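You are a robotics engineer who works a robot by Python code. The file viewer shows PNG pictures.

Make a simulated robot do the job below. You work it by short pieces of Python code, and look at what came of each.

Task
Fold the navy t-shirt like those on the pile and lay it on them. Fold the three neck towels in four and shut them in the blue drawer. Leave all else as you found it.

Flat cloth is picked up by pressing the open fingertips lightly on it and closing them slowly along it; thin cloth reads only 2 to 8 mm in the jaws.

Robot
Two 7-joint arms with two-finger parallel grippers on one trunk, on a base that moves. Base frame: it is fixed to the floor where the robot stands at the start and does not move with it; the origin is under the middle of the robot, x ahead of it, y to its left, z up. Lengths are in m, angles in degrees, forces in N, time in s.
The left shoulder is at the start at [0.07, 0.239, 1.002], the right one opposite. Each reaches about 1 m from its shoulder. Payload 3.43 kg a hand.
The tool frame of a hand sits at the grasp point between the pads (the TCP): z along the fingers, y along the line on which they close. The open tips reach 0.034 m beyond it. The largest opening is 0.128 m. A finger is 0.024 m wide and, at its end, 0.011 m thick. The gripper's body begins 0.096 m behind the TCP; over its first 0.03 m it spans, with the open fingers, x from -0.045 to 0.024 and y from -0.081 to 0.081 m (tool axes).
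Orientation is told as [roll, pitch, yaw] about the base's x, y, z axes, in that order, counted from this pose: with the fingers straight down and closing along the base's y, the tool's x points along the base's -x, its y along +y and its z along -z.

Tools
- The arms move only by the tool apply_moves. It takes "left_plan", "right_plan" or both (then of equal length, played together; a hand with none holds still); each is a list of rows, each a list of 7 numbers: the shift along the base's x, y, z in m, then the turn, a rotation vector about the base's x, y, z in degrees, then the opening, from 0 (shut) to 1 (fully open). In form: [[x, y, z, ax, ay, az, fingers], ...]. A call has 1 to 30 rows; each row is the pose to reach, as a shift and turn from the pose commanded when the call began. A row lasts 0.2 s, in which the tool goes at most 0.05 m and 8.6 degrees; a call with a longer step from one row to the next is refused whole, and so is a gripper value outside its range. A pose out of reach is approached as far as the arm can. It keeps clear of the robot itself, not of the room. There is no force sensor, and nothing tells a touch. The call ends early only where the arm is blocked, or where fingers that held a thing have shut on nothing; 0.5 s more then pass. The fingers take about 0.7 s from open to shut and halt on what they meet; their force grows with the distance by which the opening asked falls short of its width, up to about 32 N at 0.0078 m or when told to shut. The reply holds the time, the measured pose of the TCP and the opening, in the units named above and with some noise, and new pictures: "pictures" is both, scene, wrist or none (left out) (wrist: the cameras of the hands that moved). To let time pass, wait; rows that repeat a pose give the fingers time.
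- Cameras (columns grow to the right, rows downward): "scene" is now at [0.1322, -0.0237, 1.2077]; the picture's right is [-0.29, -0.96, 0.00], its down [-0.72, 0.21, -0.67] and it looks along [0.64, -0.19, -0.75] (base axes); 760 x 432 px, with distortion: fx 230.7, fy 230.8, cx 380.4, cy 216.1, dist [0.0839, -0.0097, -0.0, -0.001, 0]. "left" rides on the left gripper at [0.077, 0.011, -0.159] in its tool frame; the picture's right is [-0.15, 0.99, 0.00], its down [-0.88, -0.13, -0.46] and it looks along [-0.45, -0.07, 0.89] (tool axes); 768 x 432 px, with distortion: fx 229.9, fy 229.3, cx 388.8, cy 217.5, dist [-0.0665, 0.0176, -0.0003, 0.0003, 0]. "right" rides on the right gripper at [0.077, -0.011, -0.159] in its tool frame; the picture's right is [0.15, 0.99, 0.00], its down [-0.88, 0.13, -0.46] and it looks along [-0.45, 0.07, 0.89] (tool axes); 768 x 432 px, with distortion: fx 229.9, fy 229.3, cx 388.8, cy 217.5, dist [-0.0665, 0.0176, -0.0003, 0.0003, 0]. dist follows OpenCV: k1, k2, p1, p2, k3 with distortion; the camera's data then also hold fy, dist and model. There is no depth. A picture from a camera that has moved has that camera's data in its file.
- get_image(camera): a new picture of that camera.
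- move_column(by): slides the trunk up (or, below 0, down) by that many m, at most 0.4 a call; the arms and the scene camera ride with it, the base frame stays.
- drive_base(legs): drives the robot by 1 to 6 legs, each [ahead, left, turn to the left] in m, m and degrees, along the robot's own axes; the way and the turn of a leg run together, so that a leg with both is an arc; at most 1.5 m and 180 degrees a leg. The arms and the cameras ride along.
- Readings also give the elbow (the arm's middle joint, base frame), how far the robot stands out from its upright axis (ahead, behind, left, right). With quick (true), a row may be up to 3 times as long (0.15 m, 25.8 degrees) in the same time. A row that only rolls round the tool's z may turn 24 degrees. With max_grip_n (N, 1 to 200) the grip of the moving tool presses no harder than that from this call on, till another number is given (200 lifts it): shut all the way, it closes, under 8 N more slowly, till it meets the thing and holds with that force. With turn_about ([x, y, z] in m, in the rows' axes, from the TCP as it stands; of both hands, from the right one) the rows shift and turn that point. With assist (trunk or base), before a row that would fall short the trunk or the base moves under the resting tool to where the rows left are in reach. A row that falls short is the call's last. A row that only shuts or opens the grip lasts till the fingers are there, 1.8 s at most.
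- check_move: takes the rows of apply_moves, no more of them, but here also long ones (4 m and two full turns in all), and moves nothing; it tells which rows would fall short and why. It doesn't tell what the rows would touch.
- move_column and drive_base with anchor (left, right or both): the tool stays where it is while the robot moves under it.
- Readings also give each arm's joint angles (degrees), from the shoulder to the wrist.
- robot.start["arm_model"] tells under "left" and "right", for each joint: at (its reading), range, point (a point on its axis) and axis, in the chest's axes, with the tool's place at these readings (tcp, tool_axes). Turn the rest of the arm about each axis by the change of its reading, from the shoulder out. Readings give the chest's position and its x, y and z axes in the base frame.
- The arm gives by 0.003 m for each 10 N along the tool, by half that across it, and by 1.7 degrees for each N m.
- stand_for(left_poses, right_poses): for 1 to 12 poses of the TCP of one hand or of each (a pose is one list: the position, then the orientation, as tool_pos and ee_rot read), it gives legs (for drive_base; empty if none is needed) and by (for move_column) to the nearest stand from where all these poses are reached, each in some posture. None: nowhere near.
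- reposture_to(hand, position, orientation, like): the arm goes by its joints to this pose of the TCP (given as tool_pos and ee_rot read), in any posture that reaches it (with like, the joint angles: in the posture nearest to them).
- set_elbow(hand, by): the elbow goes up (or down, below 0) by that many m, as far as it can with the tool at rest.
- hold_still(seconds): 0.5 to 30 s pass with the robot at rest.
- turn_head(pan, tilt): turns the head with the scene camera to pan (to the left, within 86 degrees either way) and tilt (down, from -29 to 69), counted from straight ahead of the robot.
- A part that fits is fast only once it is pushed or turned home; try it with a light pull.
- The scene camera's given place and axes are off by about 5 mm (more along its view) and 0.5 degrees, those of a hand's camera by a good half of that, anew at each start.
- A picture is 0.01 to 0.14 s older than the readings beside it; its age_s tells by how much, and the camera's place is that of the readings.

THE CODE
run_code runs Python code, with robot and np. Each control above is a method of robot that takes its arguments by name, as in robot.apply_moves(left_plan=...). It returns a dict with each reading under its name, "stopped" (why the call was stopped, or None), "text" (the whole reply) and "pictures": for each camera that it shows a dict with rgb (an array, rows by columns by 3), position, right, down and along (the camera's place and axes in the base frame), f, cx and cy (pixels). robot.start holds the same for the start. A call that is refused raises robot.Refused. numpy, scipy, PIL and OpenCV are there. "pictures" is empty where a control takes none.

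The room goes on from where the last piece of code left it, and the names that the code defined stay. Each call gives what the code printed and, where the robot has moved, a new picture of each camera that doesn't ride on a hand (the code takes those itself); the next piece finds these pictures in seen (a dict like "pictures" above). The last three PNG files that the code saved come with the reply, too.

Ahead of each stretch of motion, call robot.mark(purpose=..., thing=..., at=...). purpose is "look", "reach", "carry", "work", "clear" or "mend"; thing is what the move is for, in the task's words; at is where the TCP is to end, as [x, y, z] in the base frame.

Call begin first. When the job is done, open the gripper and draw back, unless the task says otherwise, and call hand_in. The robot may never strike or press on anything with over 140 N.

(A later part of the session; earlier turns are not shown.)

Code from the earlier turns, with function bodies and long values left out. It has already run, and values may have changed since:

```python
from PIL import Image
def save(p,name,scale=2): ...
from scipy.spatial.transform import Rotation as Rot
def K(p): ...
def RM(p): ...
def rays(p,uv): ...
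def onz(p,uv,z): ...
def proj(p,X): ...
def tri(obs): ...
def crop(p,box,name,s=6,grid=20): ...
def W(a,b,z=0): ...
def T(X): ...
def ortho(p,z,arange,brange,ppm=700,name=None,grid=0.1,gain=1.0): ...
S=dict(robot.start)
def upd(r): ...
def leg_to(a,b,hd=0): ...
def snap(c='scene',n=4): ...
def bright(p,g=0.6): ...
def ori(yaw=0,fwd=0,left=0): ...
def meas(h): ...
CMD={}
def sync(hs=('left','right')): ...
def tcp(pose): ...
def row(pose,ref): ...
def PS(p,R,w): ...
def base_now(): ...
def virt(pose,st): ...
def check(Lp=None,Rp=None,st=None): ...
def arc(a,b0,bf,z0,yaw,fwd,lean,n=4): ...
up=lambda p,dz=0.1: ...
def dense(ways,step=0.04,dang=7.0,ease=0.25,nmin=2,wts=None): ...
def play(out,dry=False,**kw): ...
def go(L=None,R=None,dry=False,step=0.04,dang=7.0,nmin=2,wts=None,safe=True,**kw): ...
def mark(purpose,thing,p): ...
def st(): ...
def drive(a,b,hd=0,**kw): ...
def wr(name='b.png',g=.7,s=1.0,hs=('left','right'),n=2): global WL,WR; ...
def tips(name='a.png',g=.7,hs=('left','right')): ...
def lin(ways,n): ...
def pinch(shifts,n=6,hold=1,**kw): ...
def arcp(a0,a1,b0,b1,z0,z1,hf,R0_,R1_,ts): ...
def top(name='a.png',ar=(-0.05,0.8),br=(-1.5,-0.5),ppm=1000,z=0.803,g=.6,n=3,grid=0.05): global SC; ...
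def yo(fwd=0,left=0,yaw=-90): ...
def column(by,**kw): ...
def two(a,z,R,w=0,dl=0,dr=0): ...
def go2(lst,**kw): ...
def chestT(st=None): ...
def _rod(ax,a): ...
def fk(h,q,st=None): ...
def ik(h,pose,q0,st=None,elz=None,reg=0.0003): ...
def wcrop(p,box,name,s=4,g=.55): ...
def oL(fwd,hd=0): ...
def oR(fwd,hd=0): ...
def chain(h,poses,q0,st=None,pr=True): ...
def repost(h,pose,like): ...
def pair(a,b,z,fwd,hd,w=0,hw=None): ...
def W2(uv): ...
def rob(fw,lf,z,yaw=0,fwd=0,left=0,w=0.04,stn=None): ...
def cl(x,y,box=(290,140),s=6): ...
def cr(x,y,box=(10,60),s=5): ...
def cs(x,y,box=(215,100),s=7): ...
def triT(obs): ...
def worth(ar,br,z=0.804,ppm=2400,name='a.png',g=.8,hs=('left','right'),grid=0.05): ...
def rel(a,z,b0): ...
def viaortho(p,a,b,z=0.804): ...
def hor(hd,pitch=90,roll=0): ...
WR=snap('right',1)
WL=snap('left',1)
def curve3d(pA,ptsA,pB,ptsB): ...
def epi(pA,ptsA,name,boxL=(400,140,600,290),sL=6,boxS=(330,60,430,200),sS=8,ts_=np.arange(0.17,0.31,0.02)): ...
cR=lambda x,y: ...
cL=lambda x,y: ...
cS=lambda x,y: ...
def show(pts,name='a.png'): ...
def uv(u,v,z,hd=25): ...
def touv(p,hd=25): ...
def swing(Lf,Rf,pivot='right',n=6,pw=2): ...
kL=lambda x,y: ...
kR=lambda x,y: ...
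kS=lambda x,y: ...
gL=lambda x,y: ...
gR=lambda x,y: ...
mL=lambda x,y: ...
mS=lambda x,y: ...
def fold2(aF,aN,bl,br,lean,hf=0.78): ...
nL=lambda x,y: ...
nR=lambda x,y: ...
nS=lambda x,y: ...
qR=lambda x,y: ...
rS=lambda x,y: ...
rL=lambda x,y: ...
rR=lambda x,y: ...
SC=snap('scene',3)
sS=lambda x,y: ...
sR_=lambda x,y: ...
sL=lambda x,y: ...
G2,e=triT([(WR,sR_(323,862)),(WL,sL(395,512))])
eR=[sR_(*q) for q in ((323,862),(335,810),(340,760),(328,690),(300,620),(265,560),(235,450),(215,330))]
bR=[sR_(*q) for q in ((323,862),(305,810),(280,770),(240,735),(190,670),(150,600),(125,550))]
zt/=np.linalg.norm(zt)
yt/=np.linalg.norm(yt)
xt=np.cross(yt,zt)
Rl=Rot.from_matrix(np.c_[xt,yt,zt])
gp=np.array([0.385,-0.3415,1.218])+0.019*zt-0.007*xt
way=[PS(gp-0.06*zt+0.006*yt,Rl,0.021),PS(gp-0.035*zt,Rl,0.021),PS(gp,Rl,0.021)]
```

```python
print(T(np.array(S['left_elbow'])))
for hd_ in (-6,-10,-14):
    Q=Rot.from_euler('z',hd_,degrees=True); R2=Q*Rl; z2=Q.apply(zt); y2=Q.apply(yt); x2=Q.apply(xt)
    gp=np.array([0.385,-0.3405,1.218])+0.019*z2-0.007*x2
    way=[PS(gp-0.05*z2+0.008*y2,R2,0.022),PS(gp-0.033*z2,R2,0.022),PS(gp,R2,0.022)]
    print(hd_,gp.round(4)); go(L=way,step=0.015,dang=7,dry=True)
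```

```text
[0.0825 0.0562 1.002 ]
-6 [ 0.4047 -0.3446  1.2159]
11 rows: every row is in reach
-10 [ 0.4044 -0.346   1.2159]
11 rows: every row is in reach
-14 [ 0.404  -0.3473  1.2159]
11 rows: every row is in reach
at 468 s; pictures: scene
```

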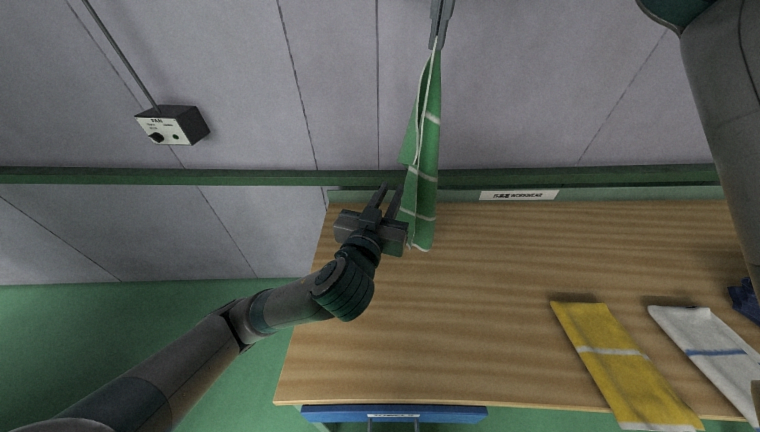

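```python
Q=Rot.from_euler('z',-7,degrees=True); R2=Q*Rl; z2=Q.apply(zt); y2=Q.apply(yt); x2=Q.apply(xt)
gp=np.array([0.385,-0.3400,1.218])+0.019*z2-0.007*x2
way=[PS(gp-0.05*z2+0.008*y2,R2,0.022),PS(gp-0.033*z2,R2,0.022),PS(gp,R2,0.022)]
mark('reach','green neck towel',way[-1])
go(L=way,step=0.013,dang=7)
wr(n=1); wcrop(WL,(340,180,440,330),'a.png',7,.65); wcrop(WR,(330,260,440,420),'b.png',7,.8)
```

```text
at 472 s; pictures: scene, a.png, b.png
```

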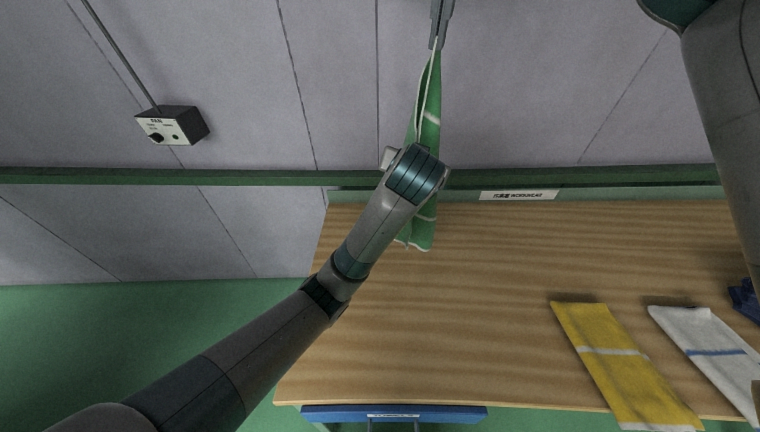

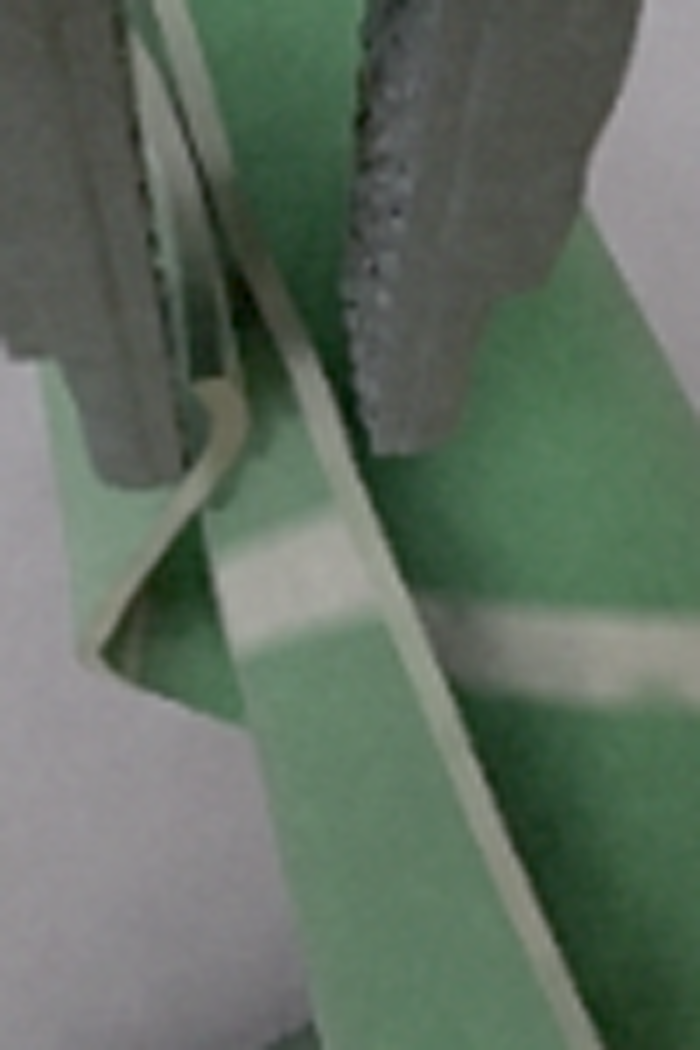

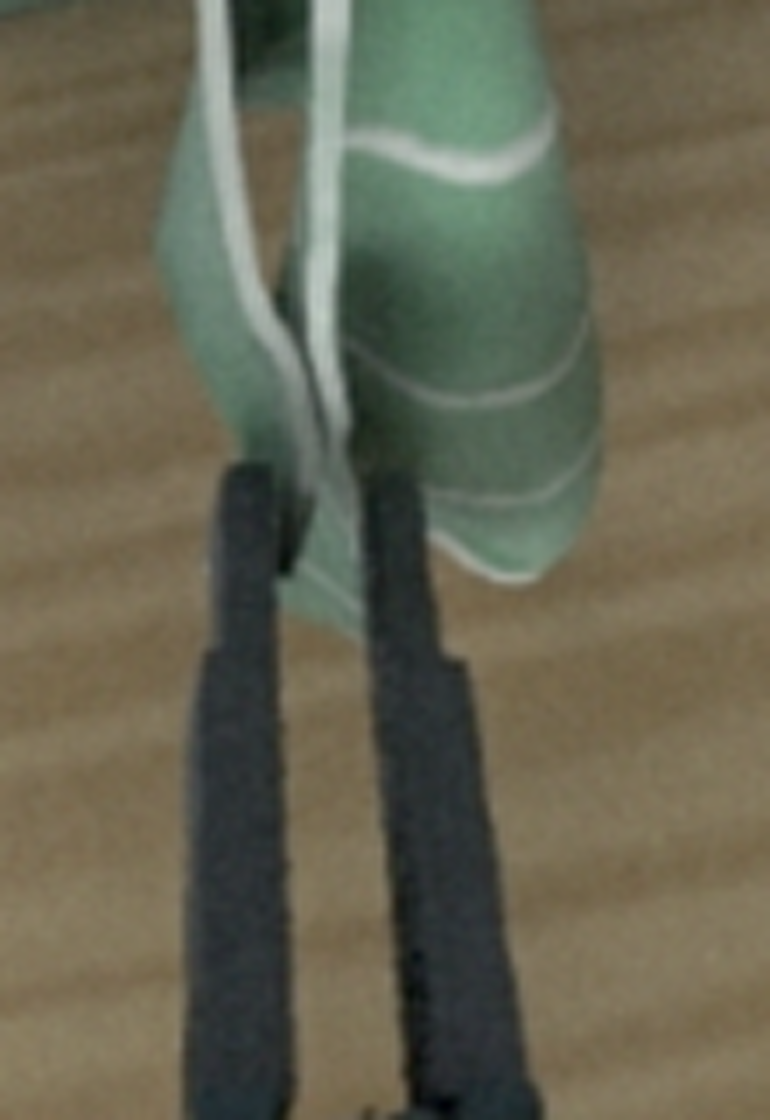

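```python
wr(n=3); SC=snap('scene',2); wcrop(WL,(340,180,440,330),'a.png',7,.65); wcrop(WR,(355,290,405,360),'b.png',14,.6)
tR=lambda x,y: cl(x,y,(330,260),7)
def intool(X,h='left'): p,R_,_=CMD[h]; return R_.inv().apply(np.asarray(X)[:3]-p).round(4)
c,e=triT([(WL,sL(208,380)),(WR,tR(287,578))]); print('corner',c,intool(c),e)
# long edge at stripe 2: scan depth along the left ray, project into the right picture
for q in ((360,560),(300,350),(240,210)):
    d=rays(WL,sL(*q))[0]
    for t in (0.20,0.21,0.22,0.23):
        X=WL['position']+d*t; print(q,t,intool(T(X)),((np.array(W2(proj(WR,X)[0]))-(355,290)+.5)*14).round())
```

```text
corner [ 0.387  -0.3338  1.2203] [ 0.0061  0.0069 -0.0189] [-2.8, 0.8, 1.5, 0.0]
(360, 560) 0.2 [ 0.0256 -0.0064 -0.0013] [282. 701.]
(360, 560) 0.21 [ 0.023  -0.0073  0.0083] [289. 615.]
(360, 560) 0.22 [ 0.0204 -0.0083  0.0179] [295. 532.]
(360, 560) 0.23 [ 0.0178 -0.0092  0.0275] [301. 452.]
(300, 350) 0.2 [ 0.0004 -0.0028 -0.0096] [293. 632.]
(300, 350) 0.21 [-0.0034 -0.0036 -0.0004] [301. 539.]
(300, 350) 0.22 [-0.0073 -0.0044  0.0088] [308. 448.]
(300, 350) 0.23 [-0.0111 -0.0051  0.018 ] [315. 361.]
(240, 210) 0.2 [-0.0162  0.0022 -0.0171] [278. 598.]
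(240, 210) 0.21 [-0.0209  0.0017 -0.0083] [285. 499.]
(240, 210) 0.22 [-0.0256  0.0012  0.0005] [292. 403.]
(240, 210) 0.23 [-0.0303  0.0006  0.0093] [299. 310.]
at 474 s; pictures: a.png, b.png
```

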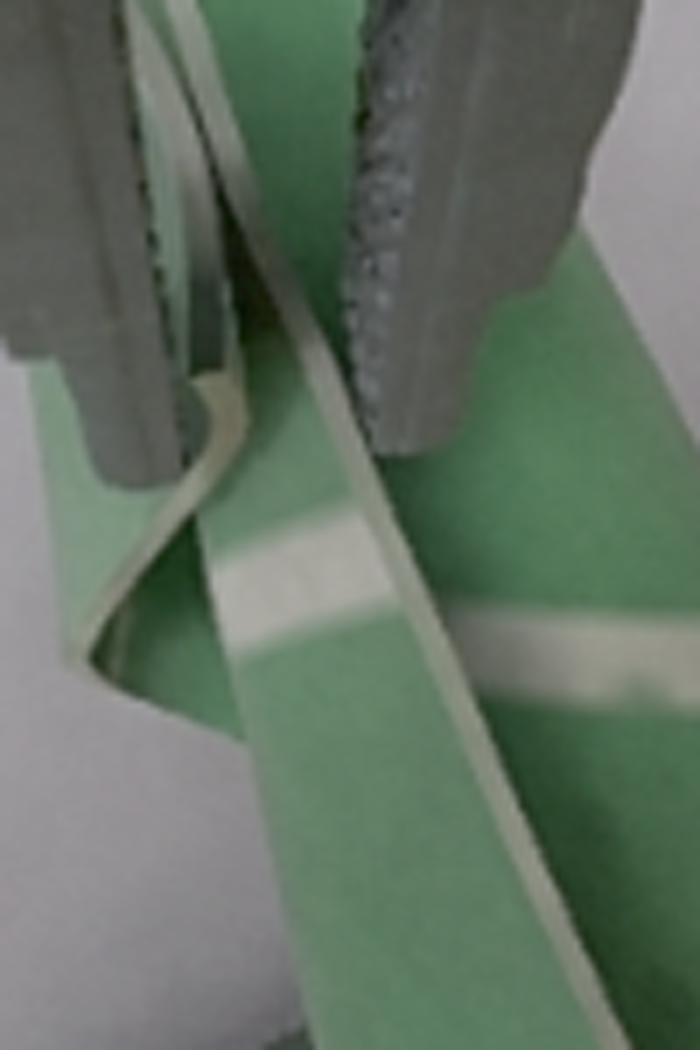

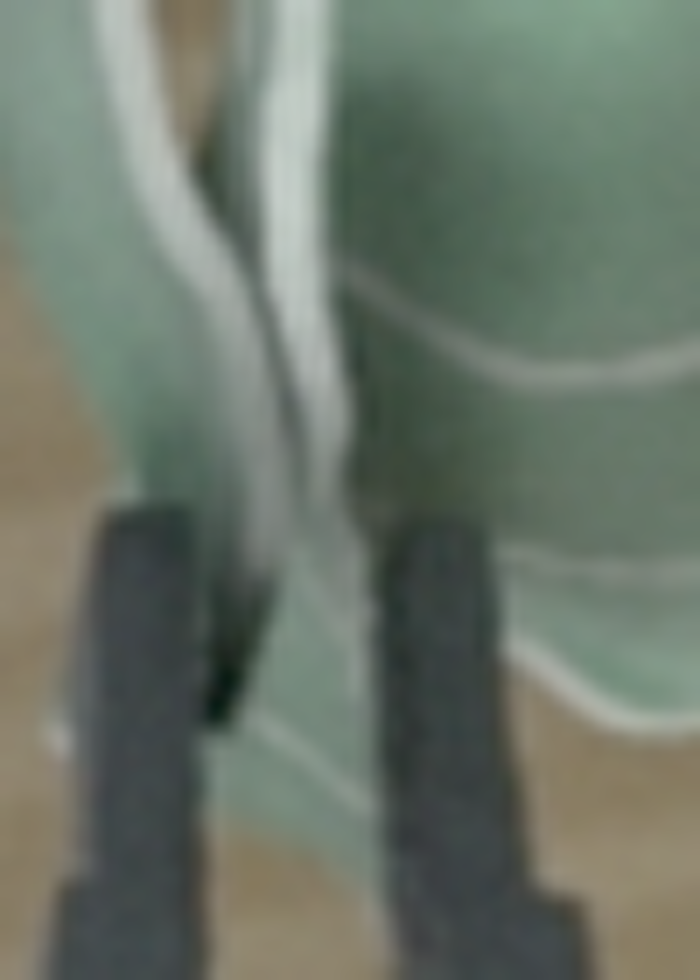

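```python
mark('reach','green neck towel',CMD['left'])
pinch({'left':0.005*y2-0.0035*z2},n=4,hold=2); st()
wr(n=2); wcrop(WL,(340,180,440,330),'a.png',7,.65); wcrop(WR,(355,290,405,360),'b.png',14,.6)
```

```text
left tip [ 0.4027 -0.3389  1.2184] cmd-meas mm [ 0.  -0.4  0.1] dir [ 0.89 -0.12 -0.43] w 0.0058 j [48.9, -11.4, -39.9, 116.8, -13.8, -106.9, 14.0]
right tip [ 0.4406 -0.3703  1.4408] cmd-meas mm [-0.6  0.3 -0.8] dir [ 0.17  0.   -0.99] w 0.0027 j [123.9, 8.3, -89.3, 43.1, 103.6, -109.7, 59.3]
base [-0.283 -0.266  0.     1.304] t 475.4 stopped None
at 478 s; pictures: scene, a.png, b.png
```

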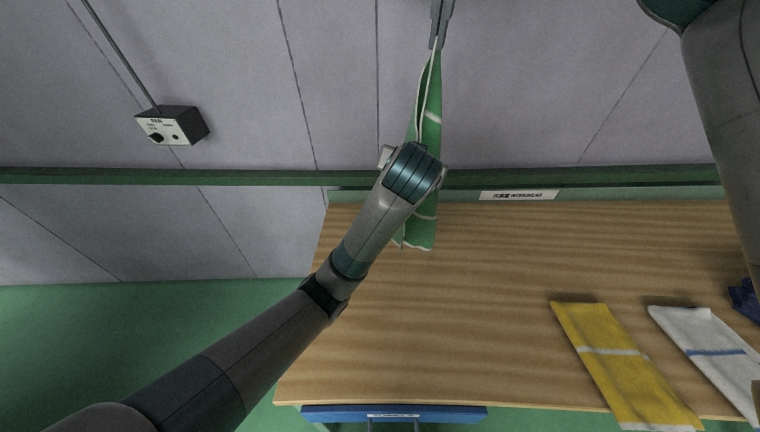

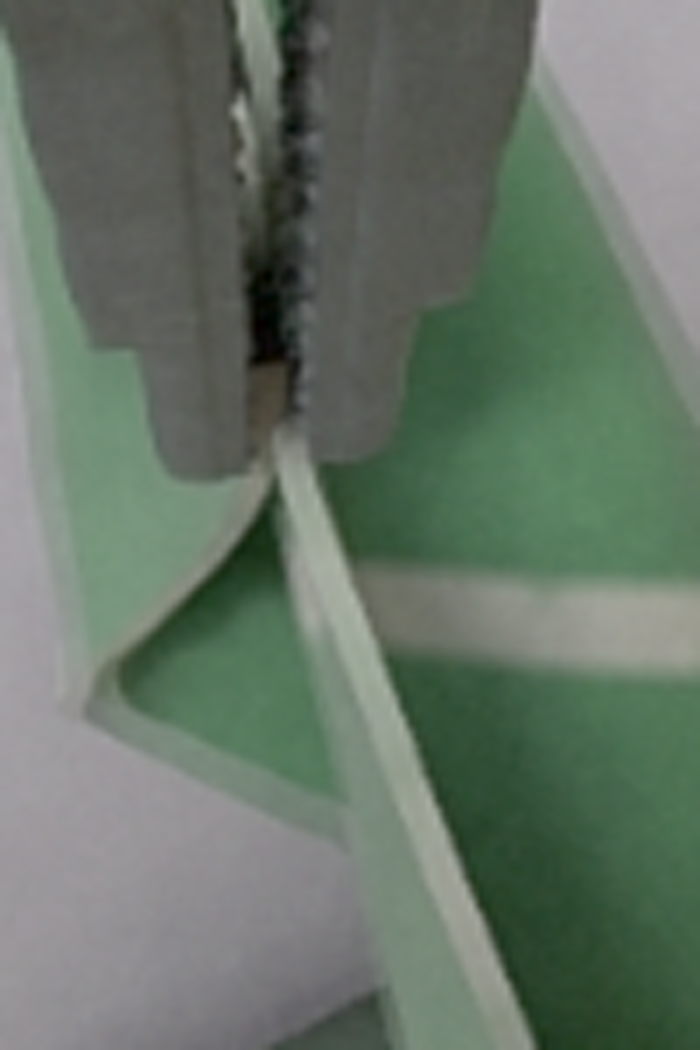

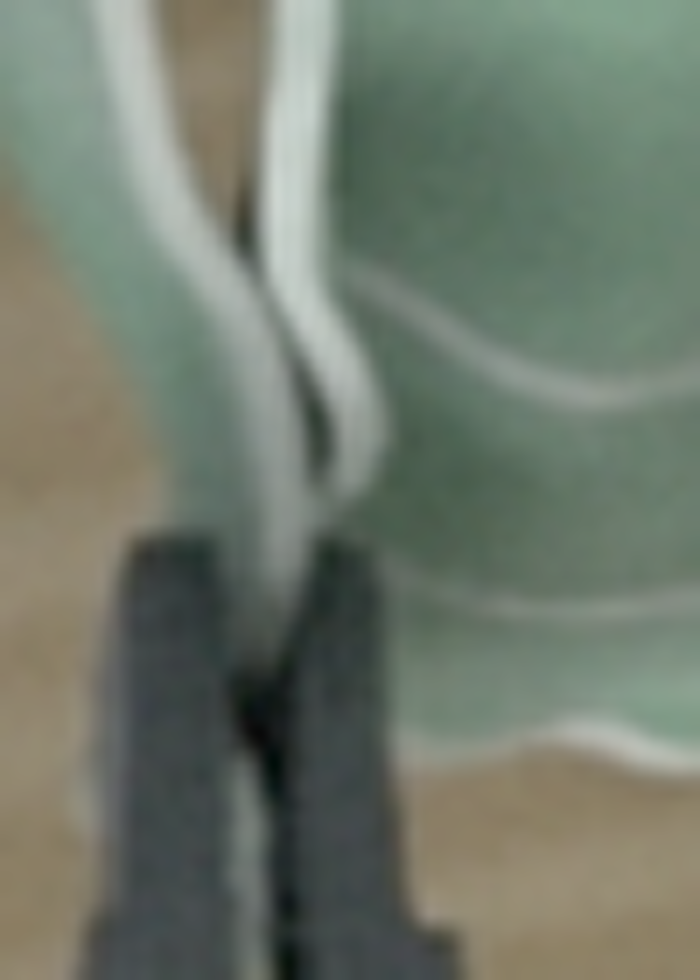

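```python
pR=CMD['right'][0]; p,R_,_=CMD['left']
g=PS([0.355,-0.300,1.219],R_,0); print(np.linalg.norm(p-pR),np.linalg.norm(g[0]-pR))
mark('mend','green neck towel',g)
go(L=[PS(p+[-0.004,0.003,0],R_,0),g],step=0.01,wts=[5,1],max_grip_n=3); st()
wr(n=2); wcrop(WL,(340,180,440,330),'a.png',7,.65); wcrop(WR,(280,220,440,420),'b.png',5,.7)
```

```text
0.2266297983227499 0.2469129401226269
left tip [ 0.3558 -0.2998  1.2206] cmd-meas mm [-0.8 -0.2 -1.6] dir [ 0.9  -0.12 -0.42] w 0.0058 j [46.6, -9.2, -39.8, 128.2, -14.1, -114.4, 11.6]
right tip [ 0.4402 -0.3696  1.4389] cmd-meas mm [-0.2 -0.4  1.1] dir [ 0.17  0.   -0.99] w 0.0027 j [123.7, 8.4, -89.2, 43.3, 103.8, -109.7, 59.4]
base [-0.283 -0.266  0.     1.304] t 480.8 stopped None
at 483 s; pictures: scene, a.png, b.png
```

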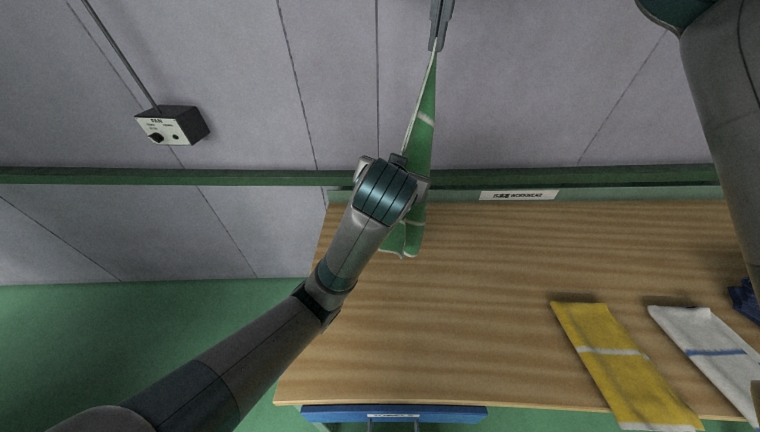

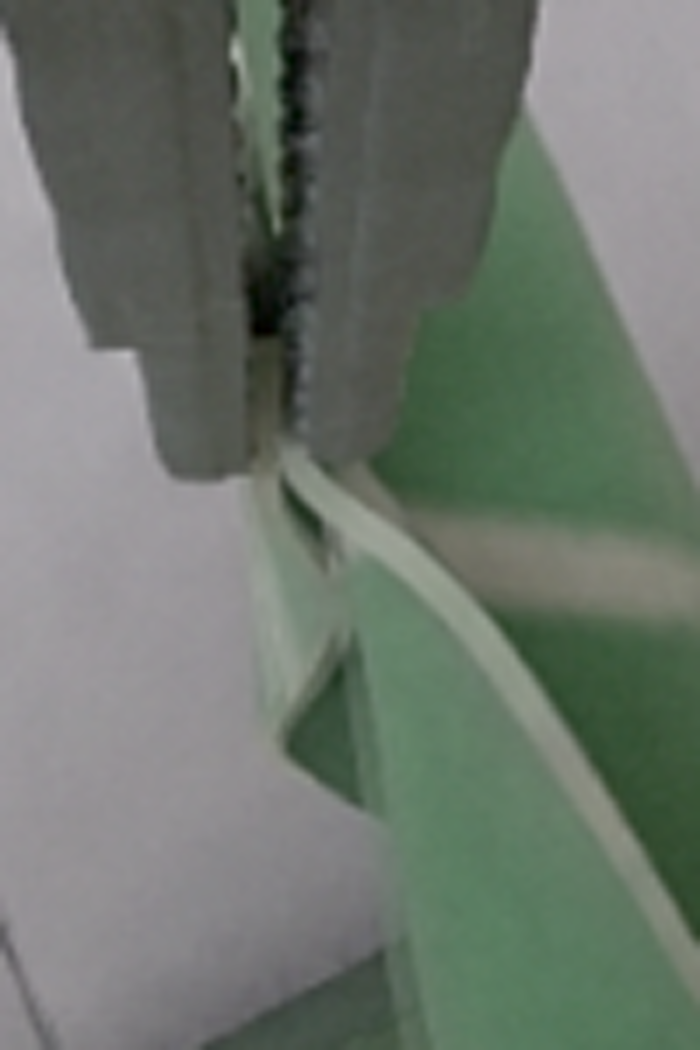

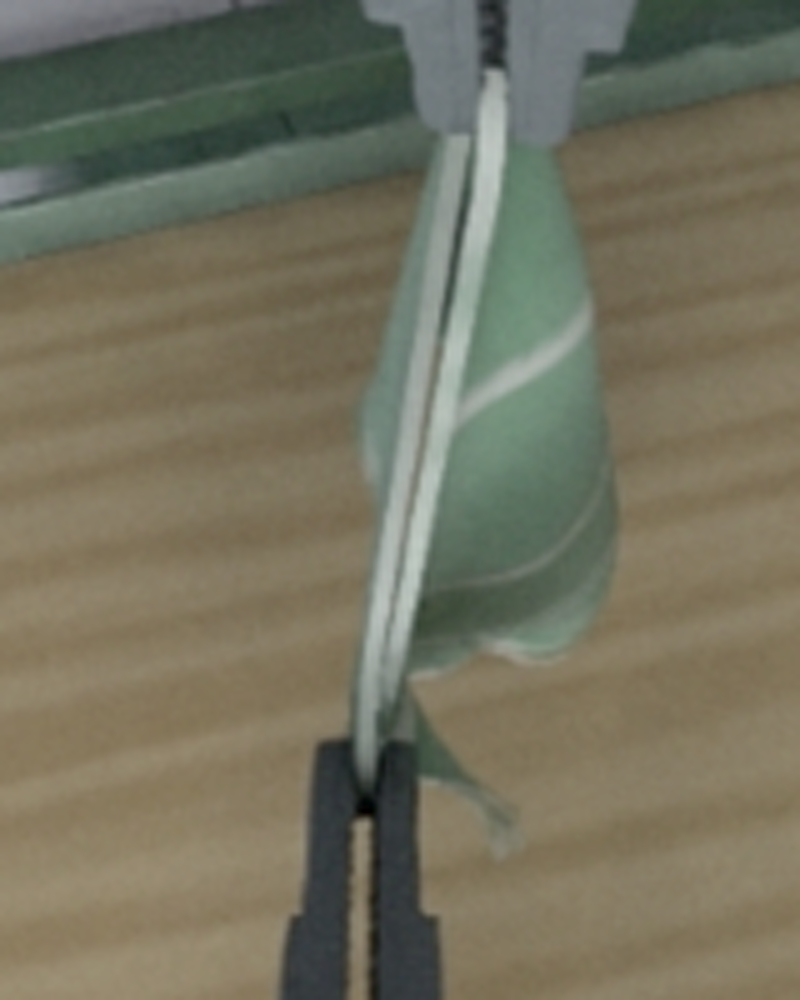

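```python
Lf,Rf=pair(0.24,-0.266,1.39,45,0,hw=0.122)
Lw,Rw=swing(Lf,Rf,pw=1)
for i,(l,r) in enumerate(zip(Lw[:-1],Rw[:-1])):
    d=l[0]-r[0]; o=np.array([0.06*np.sin(np.pi*(i+1)/6),0,0])
    Lw[i]=PS(r[0]+o+d/np.linalg.norm(d)*0.240,l[1],0); Rw[i]=PS(r[0]+o,r[1],0)
for l,r in zip([CMD['left']]+Lw,[CMD['right']]+Rw):
    # long edge: camera-side tip corners; short edge: inner sides 12 mm up
    le=np.linalg.norm(l[0]+l[1].apply([0.010,0,-0.002])-r[0]-r[1].apply([0.012,0,-0.008]))
    se=np.linalg.norm(l[0]+l[1].apply([-0.012,0,-0.012])-r[0]-r[1].apply([-0.012,0,-0.014]))
    print(l[0].round(3),r[0].round(3),round(le,3),round(se,3))
go(Lw,Rw,step=0.03,dang=6,dry=True)
```

```text
[ 0.355 -0.3    1.219] [ 0.44 -0.37  1.44] 0.257 0.253
[ 0.361 -0.258  1.235] [ 0.437 -0.373  1.432] 0.249 0.244
[ 0.36  -0.219  1.254] [ 0.425 -0.376  1.423] 0.25 0.238
[ 0.348 -0.187  1.281] [ 0.4   -0.379  1.415] 0.253 0.23
[ 0.323 -0.164  1.314] [ 0.359 -0.382  1.407] 0.257 0.223
[ 0.285 -0.15   1.351] [ 0.303 -0.385  1.398] 0.261 0.218
[ 0.24  -0.144  1.39 ] [ 0.24  -0.388  1.39 ] 0.266 0.22
20 rows: left hand would fall short: row 3, 4, 5, 6, 7, 8, 9, 10, 11, 12, 13, 14, 15, 16, 17, 18, 19, 20 (row 3: the arm would meet the robot's body; short by 0.004 m and 1.0 degrees; another posture of the arm reaches the last pose; with assist the robot looks for a place from which the rows are in reach)
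at 486 s; pictures: scene
```

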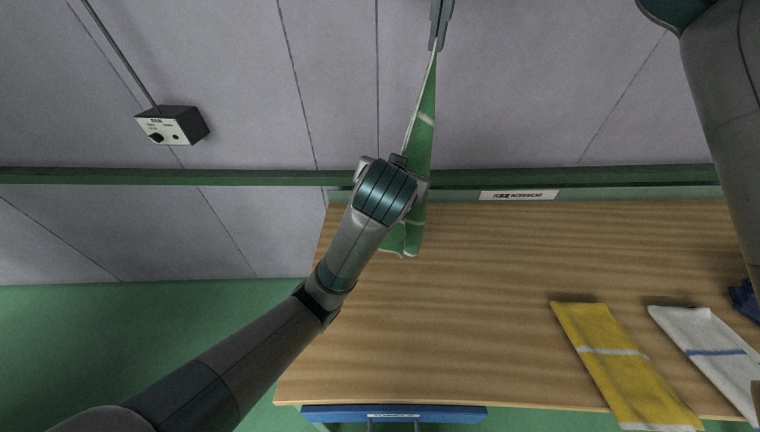

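```python
print(T(np.array(S['left_elbow'])))
mark('mend','green neck towel',CMD['left'])
r=upd(robot.set_elbow(hand='left',by=0.25)); print(r['stopped'],T(np.array(S['left_elbow']))); st()
go(Lw,Rw,step=0.03,dang=6,dry=True)
```

```text
[ 0.1102 -0.1141  1.035 ]
None [ 0.1201 -0.101   1.042 ]
left tip [ 0.3553 -0.2996  1.2202] cmd-meas mm [-0.3 -0.4 -1.2] dir [ 0.9  -0.12 -0.42] w 0.0058 j [48.4, -7.2, -41.8, 128.2, -12.0, -115.3, 15.2]
right tip [ 0.4404 -0.3695  1.4386] cmd-meas mm [-0.4 -0.5  1.4] dir [ 0.17  0.   -0.99] w 0.0027 j [123.7, 8.4, -89.2, 43.3, 103.8, -109.7, 59.5]
base [-0.283 -0.266  0.     1.304] t 486.4 stopped None
20 rows: left hand would fall short: row 3, 4, 5, 6, 7, 8, 9, 10, 11, 12, 13, 14, 15, 16, 17, 18, 19, 20 (row 3: the arm would meet the robot's body; short by 0.004 m and 1.0 degrees; another posture of the arm reaches the last pose; with assist the robot looks for a place from which the rows are in reach)
at 487 s; pictures: scene
```

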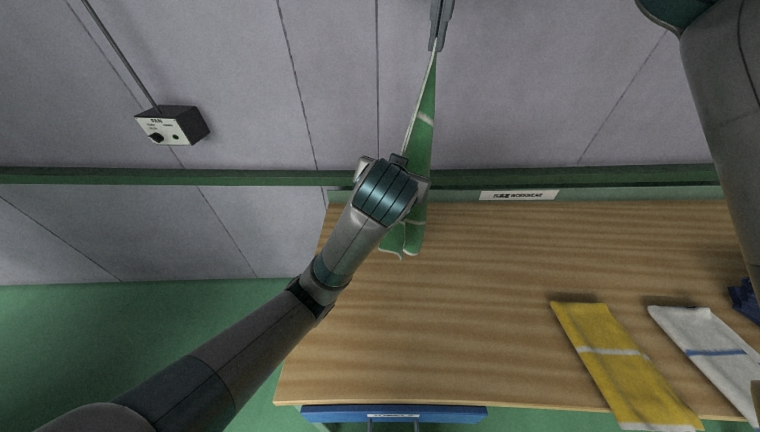

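```python
def lens(l,r):
    le=np.linalg.norm(l[0]+l[1].apply([0.010,0,-0.002])-r[0]-r[1].apply([0.012,0,-0.008]))
    se=np.linalg.norm(l[0]+l[1].apply([-0.012,0,-0.012])-r[0]-r[1].apply([-0.012,0,-0.014])); return round(le,3),round(se,3)
cands={}
for nm,(h1,h2,aa) in {'A':(-40,-55,0.44),'B':(-50,-70,0.44),'C':(-35,-45,0.48)}.items():
    Rw=[PS([aa,-0.37,1.435],ori(10,20,0),0),PS([aa,-0.375,1.42],ori(45,32,0),0),PS([aa-0.04,-0.38,1.40],ori(75,42,0),0),PS([0.32,-0.392,1.39],oR(45),0)]
    dirs=[np.array(d,float) for d in ((-0.05,0.10,-0.21),(-0.02,0.17,-0.17),(-0.005,0.225,-0.08),(0,1,0))]
    Rs=[hor(h1,72,0),hor(h2,60,-10),hor(-30,45,-55),oL(45)]
    Lw=[PS(r[0]+d/np.linalg.norm(d)*n,R_,0) for r,d,R_,n in zip(Rw,dirs,Rs,(0.245,0.247,0.25,0.252))]
    cands[nm]=(Lw,Rw); print(nm,[lens(l,r) for l,r in zip(Lw,Rw)]); go(Lw,Rw,step=0.03,dang=6,dry=True)
```

```text
A [(np.float64(0.256), np.float64(0.251)), (np.float64(0.264), np.float64(0.243)), (np.float64(0.272), np.float64(0.233)), (np.float64(0.274), np.float64(0.228))]
23 rows: every row is in reach
B [(np.float64(0.257), np.float64(0.251)), (np.float64(0.264), np.float64(0.244)), (np.float64(0.272), np.float64(0.233)), (np.float64(0.274), np.float64(0.228))]
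24 rows: every row is in reach
C [(np.float64(0.256), np.float64(0.251)), (np.float64(0.264), np.float64(0.243)), (np.float64(0.272), np.float64(0.233)), (np.float64(0.274), np.float64(0.228))]
24 rows: every row is in reach
at 487 s; pictures: scene
```

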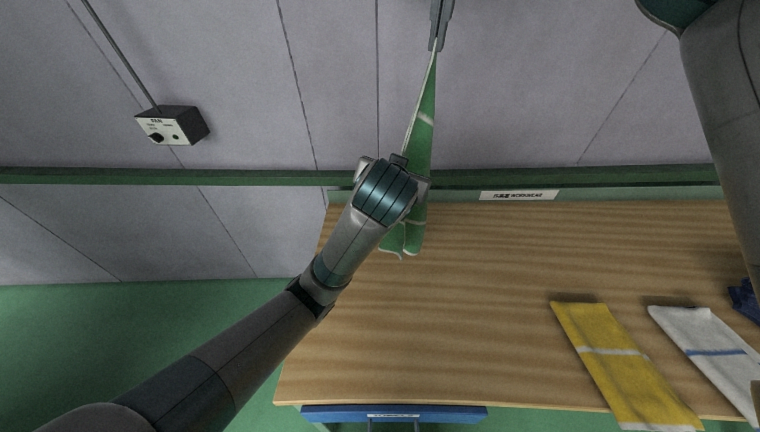

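```python
Lw,Rw=cands['A']
mark('work','green neck towel',Lw[-1])
go(Lw[:2],Rw[:2],step=0.03,dang=6); st()
wr(n=1); wcrop(WL,(320,160,460,330),'a.png',6,.65)
```

```text
left tip [ 0.4191 -0.1997  1.2461] cmd-meas mm [ 0.4 -1.3 -0.1] dir [ 0.5  -0.71 -0.5 ] w 0.0036 j [54.4, 16.4, -13.3, 110.3, 61.6, -94.5, -14.9]
right tip [ 0.4404 -0.3748  1.4205] cmd-meas mm [-0.4 -0.2 -0.5] dir [ 0.53  0.   -0.85] w 0.0027 j [123.0, 23.1, -87.1, 81.3, 90.4, -93.2, 13.4]
base [-0.283 -0.266  0.     1.304] t 490.3 stopped None
at 492 s; pictures: scene, b.png, a.png
```

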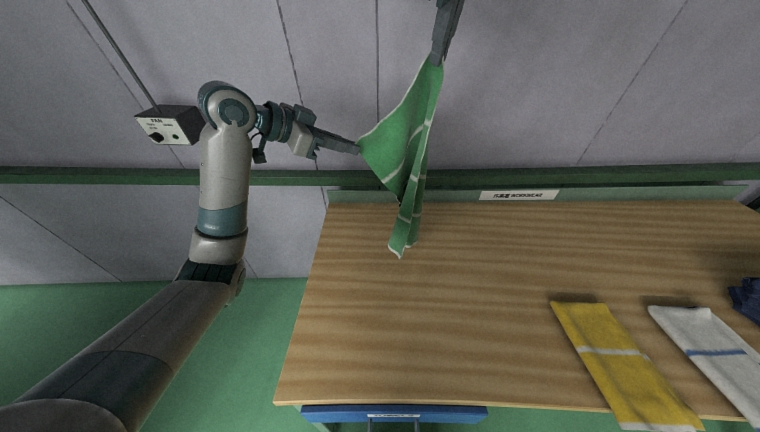

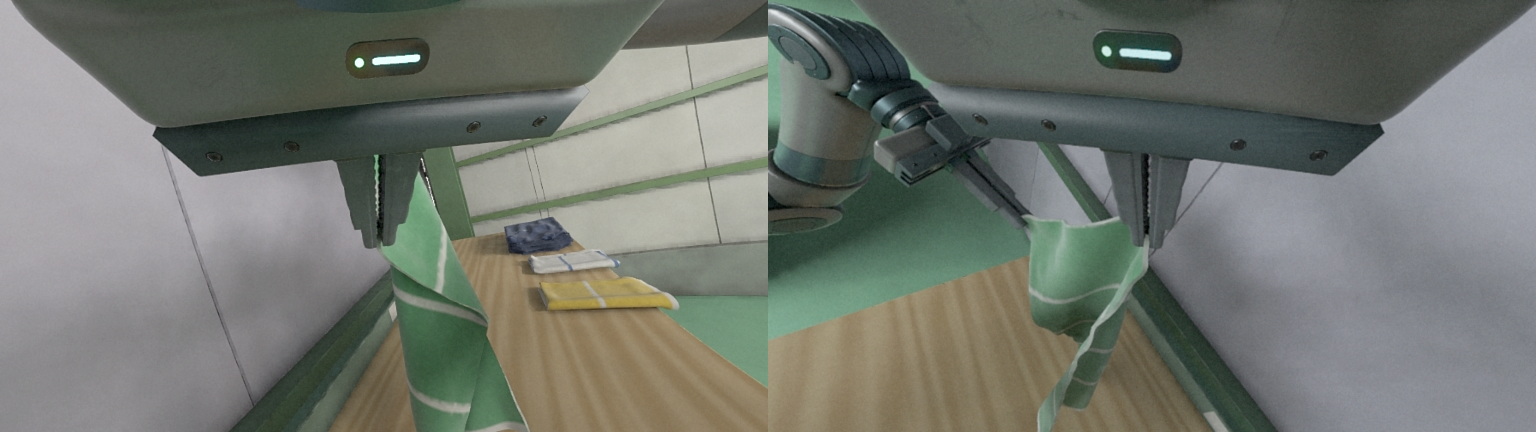

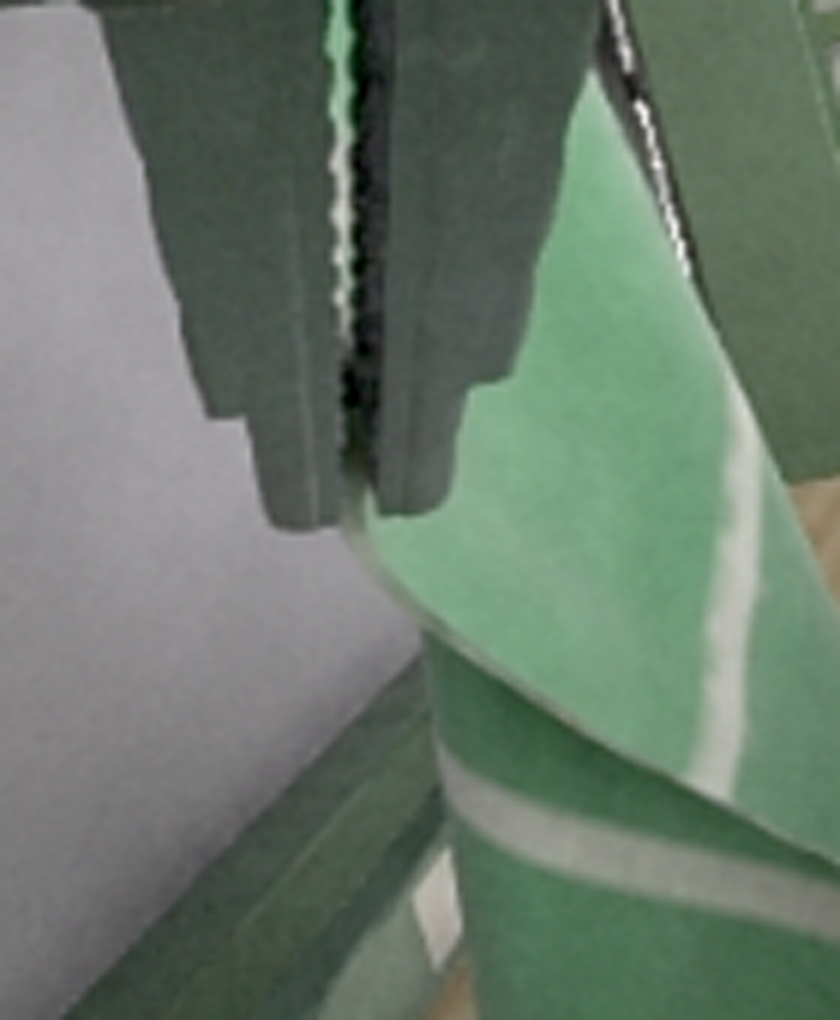

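```python
Lf,Rf=pair(0.28,-0.266,1.39,45,0,hw=0.13)
try:
    go([Lw[2],Lf],[Rw[2],Rf],step=0.03,dang=6,max_grip_n=200)
except RuntimeError as ex:
    print(ex)
st(); print(T(np.array(S['left_elbow'])),T(np.array(S['right_elbow'])))
wr(n=1)
```

```text
left tip [ 0.2811 -0.1343  1.3893] cmd-meas mm [-1.1 -1.7  0.7] dir [ 0.7   0.   -0.71] w 0.0026 j [117.0, 33.9, -69.9, 124.6, 83.0, -106.5, -2.7]
right tip [ 0.2801 -0.3957  1.3903] cmd-meas mm [-0.1 -0.3 -0.3] dir [ 0.7   0.   -0.71] w 0.0027 j [129.5, 36.3, -85.4, 124.6, 87.1, -93.3, -1.8]
base [-0.283 -0.266  0.     1.305] t 499.0 stopped None
[0.1156 0.1878 1.484 ] [ 0.0653 -0.7317  1.539 ]
at 500 s; pictures: scene, b.png
```

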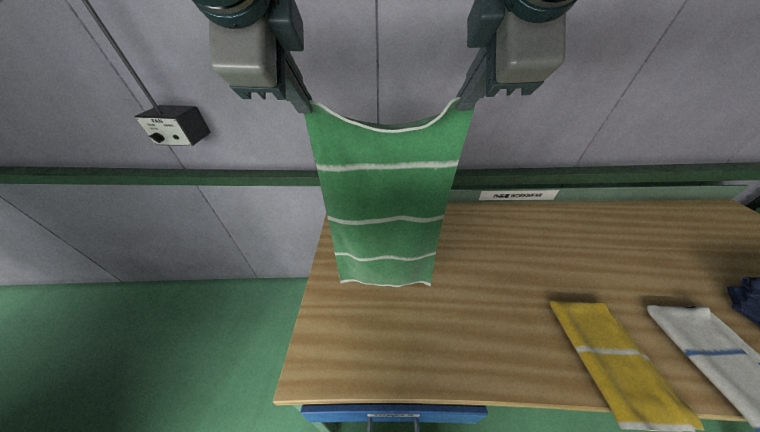

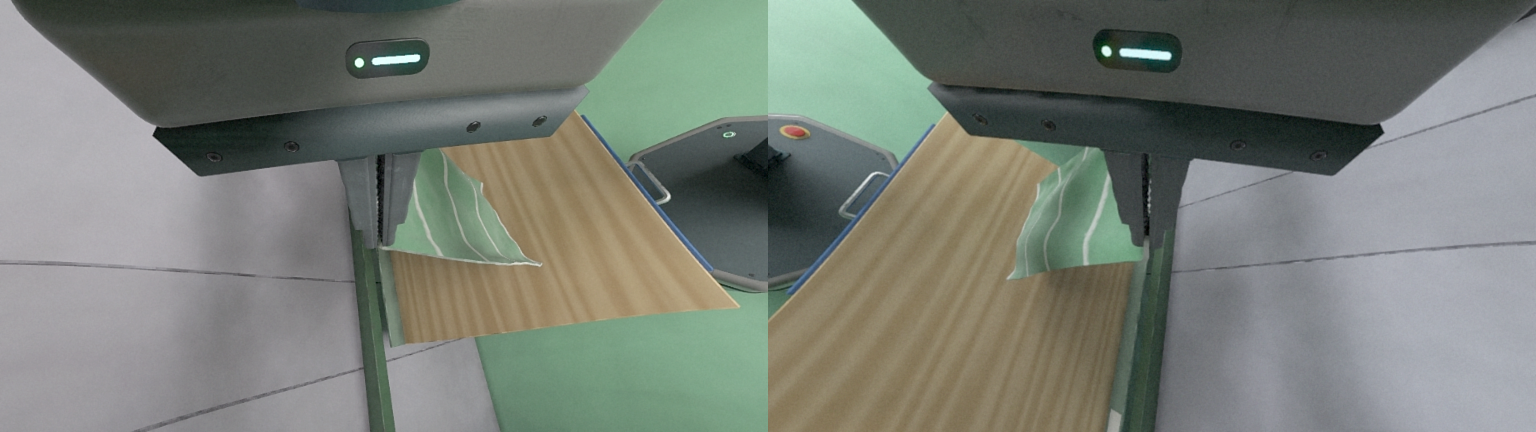

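```python
wr(n=4); SC=snap('scene',4)
crop(bright(SC,.8),(290,80,490,180),'a.png',7,0)
DR2=(SC,WL,WR)
a_=wcrop(WL,(600,140,700,230),None,8,.7); b_=wcrop(WR,(50,150,150,240),None,8,.7)
Image.fromarray(np.hstack([a_,b_])).save('b.png')
tips('c.png')
```

```text
at 504 s; pictures: a.png, b.png, c.png
```

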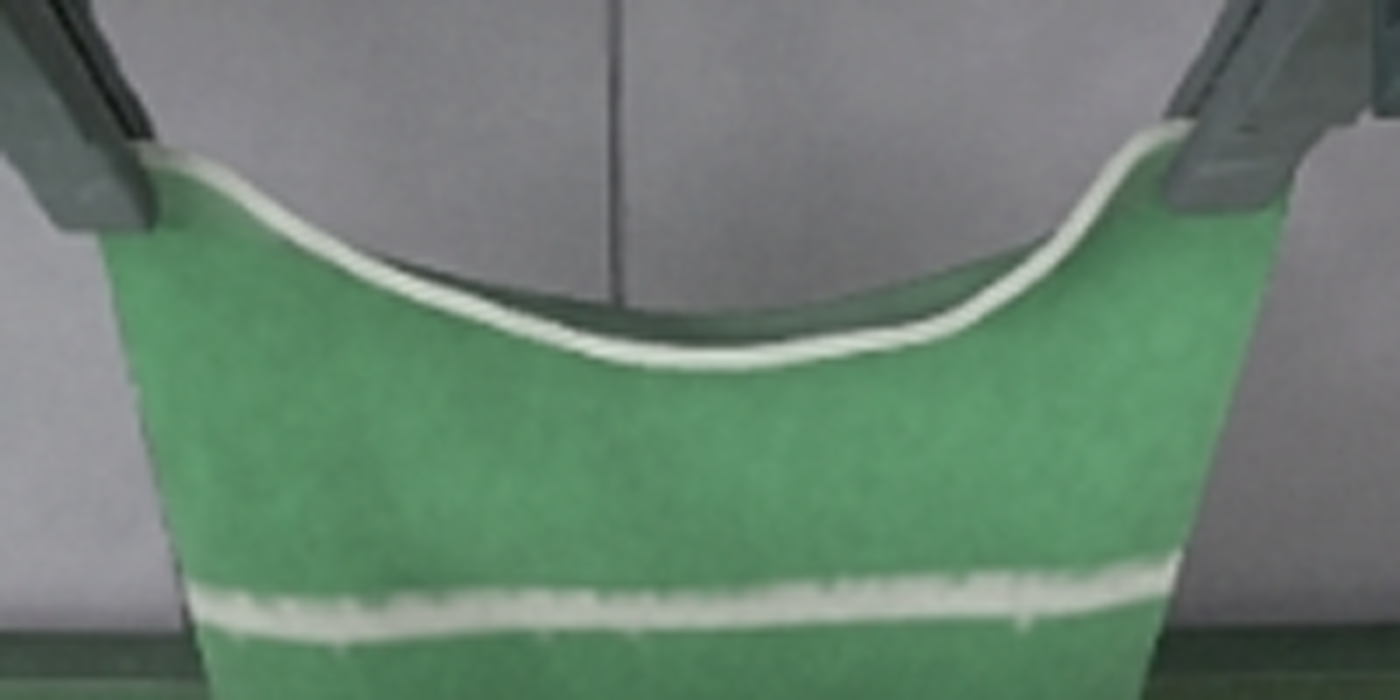

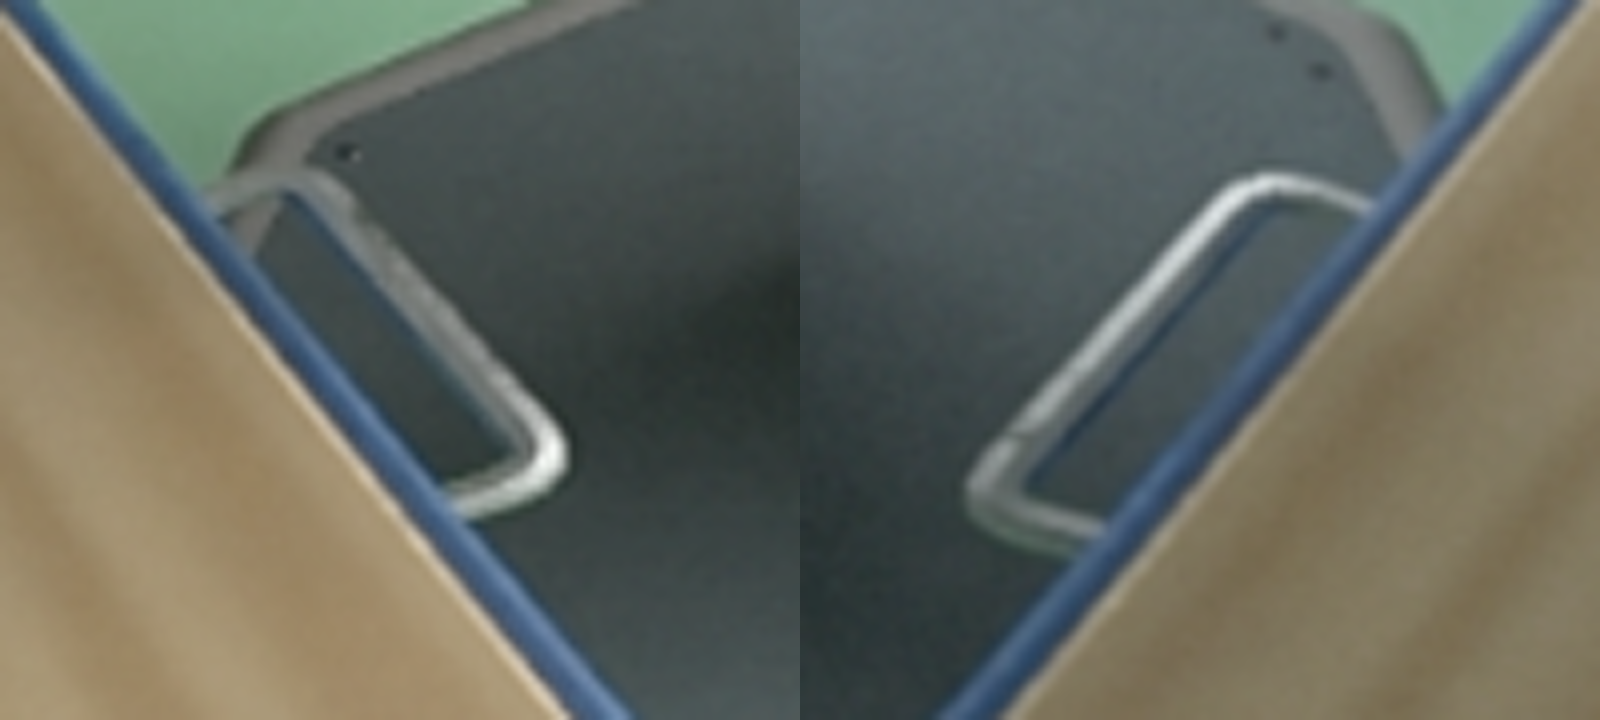

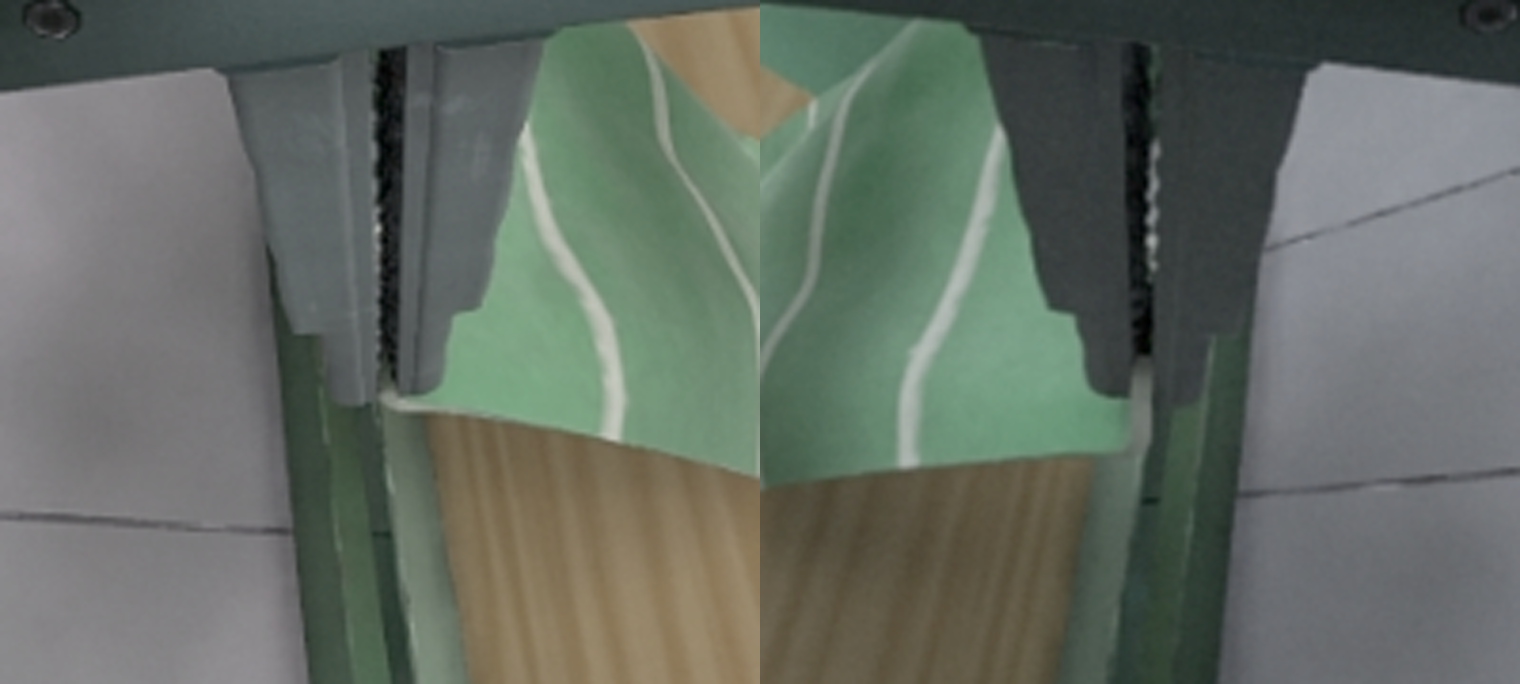

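```python
hL=lambda x,y: cl(x,y,(600,140),8); hR=lambda x,y: cl(x,y,(50,150),8)
print('handle left',triT([(WL,hL(545,458)),(WR,hR(468,190))]),'right',triT([(WL,hL(305,180)),(WR,hR(192,500))]))
B0=-0.55; HW=0.1395
mark('carry','green neck towel',np.array([0.04,B0+0.13,1.39]))
drive(-0.52,B0,0); st()
path=[pair(-0.035,B0,1.375,44,0,hw=0.137),pair(-0.042,B0,1.32,42,0),pair(-0.03,B0,1.21,36,0),pair(0.10,B0,1.07,28,0),pair(0.26,B0,0.96,28,0),pair(0.37,B0,0.915,34,0),pair(0.438,B0,0.945,45,0)]
go2(path,step=0.03,dry=True)
```

```text
handle left (array([-0.06  , -0.2298,  0.6877]), [0.6, -0.2, 0.6, 0.2]) right (array([-0.0629, -0.3438,  0.6777]), [0.5, -0.3, 0.7, 0.2])
left tip [ 0.0452 -0.423   1.3892] cmd-meas mm [0. 0. 0.] dir [ 0.71 -0.01 -0.71] w 0.0026 j [117.0, 33.8, -69.9, 124.7, 82.8, -106.5, -2.6]
right tip [ 0.042  -0.6837  1.3902] cmd-meas mm [0. 0. 0.] dir [ 0.7  -0.01 -0.71] w 0.0027 j [129.6, 36.1, -85.5, 124.6, 87.0, -93.4, -1.9]
base [-0.524 -0.547 -0.9    1.305] t 507.4 stopped None
28 rows: left hand would fall short: row 7, 8, 9 (row 7: joint 4 at its end (1 is at the shoulder); short by 0.02 m and 1.0 degrees; another posture of the arm reaches the last pose; with assist the robot looks for a place from which the rows are in reach)
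right hand would fall short: row 8, 9 (row 8: joint 4 at its end (1 is at the shoulder); short by 0.031 m and 1.0 degrees; another posture of the arm reaches the last pose; with assist the robot looks for a place from which the rows are in reach)
at 508 s; pictures: scene
```

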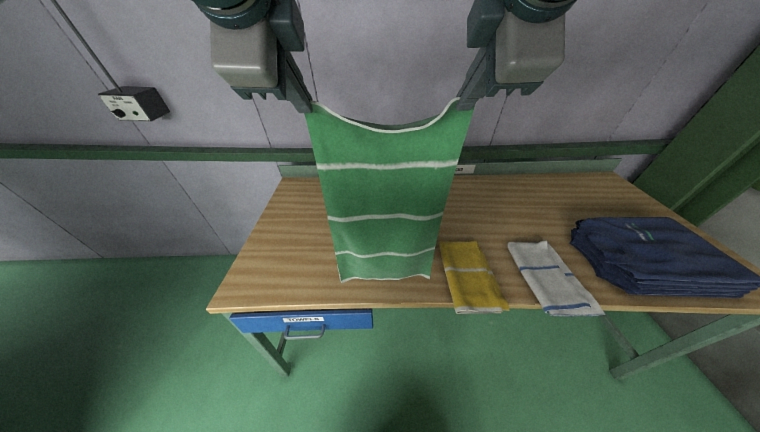

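```python
path=[pair(-0.035,B0,1.378,42,0,hw=0.137),pair(-0.045,B0,1.325,37,0),pair(-0.025,B0,1.21,30,0),pair(0.10,B0,1.07,27,0),pair(0.26,B0,0.96,28,0),pair(0.37,B0,0.915,34,0),pair(0.438,B0,0.945,45,0)]
go2(path,step=0.03,dry=True)
mark('work','green neck towel',path[-1][0])
go2(path[:2],step=0.02); st()
wr(n=1)
```

```text
28 rows: every row is in reach
left tip [-0.0459 -0.4108  1.3254] cmd-meas mm [ 0.9  0.3 -0.4] dir [ 0.6  0.  -0.8] w 0.0026 j [125.8, 37.1, -78.8, 137.7, 96.9, -98.3, 11.6]
right tip [-0.0454 -0.6892  1.3249] cmd-meas mm [ 0.4 -0.3  0.1] dir [ 0.6  0.  -0.8] w 0.0027 j [129.0, 37.7, -83.3, 137.1, 96.7, -93.7, 9.2]
base [-0.524 -0.547 -0.9    1.305] t 513.5 stopped None
at 515 s; pictures: scene, b.png
```

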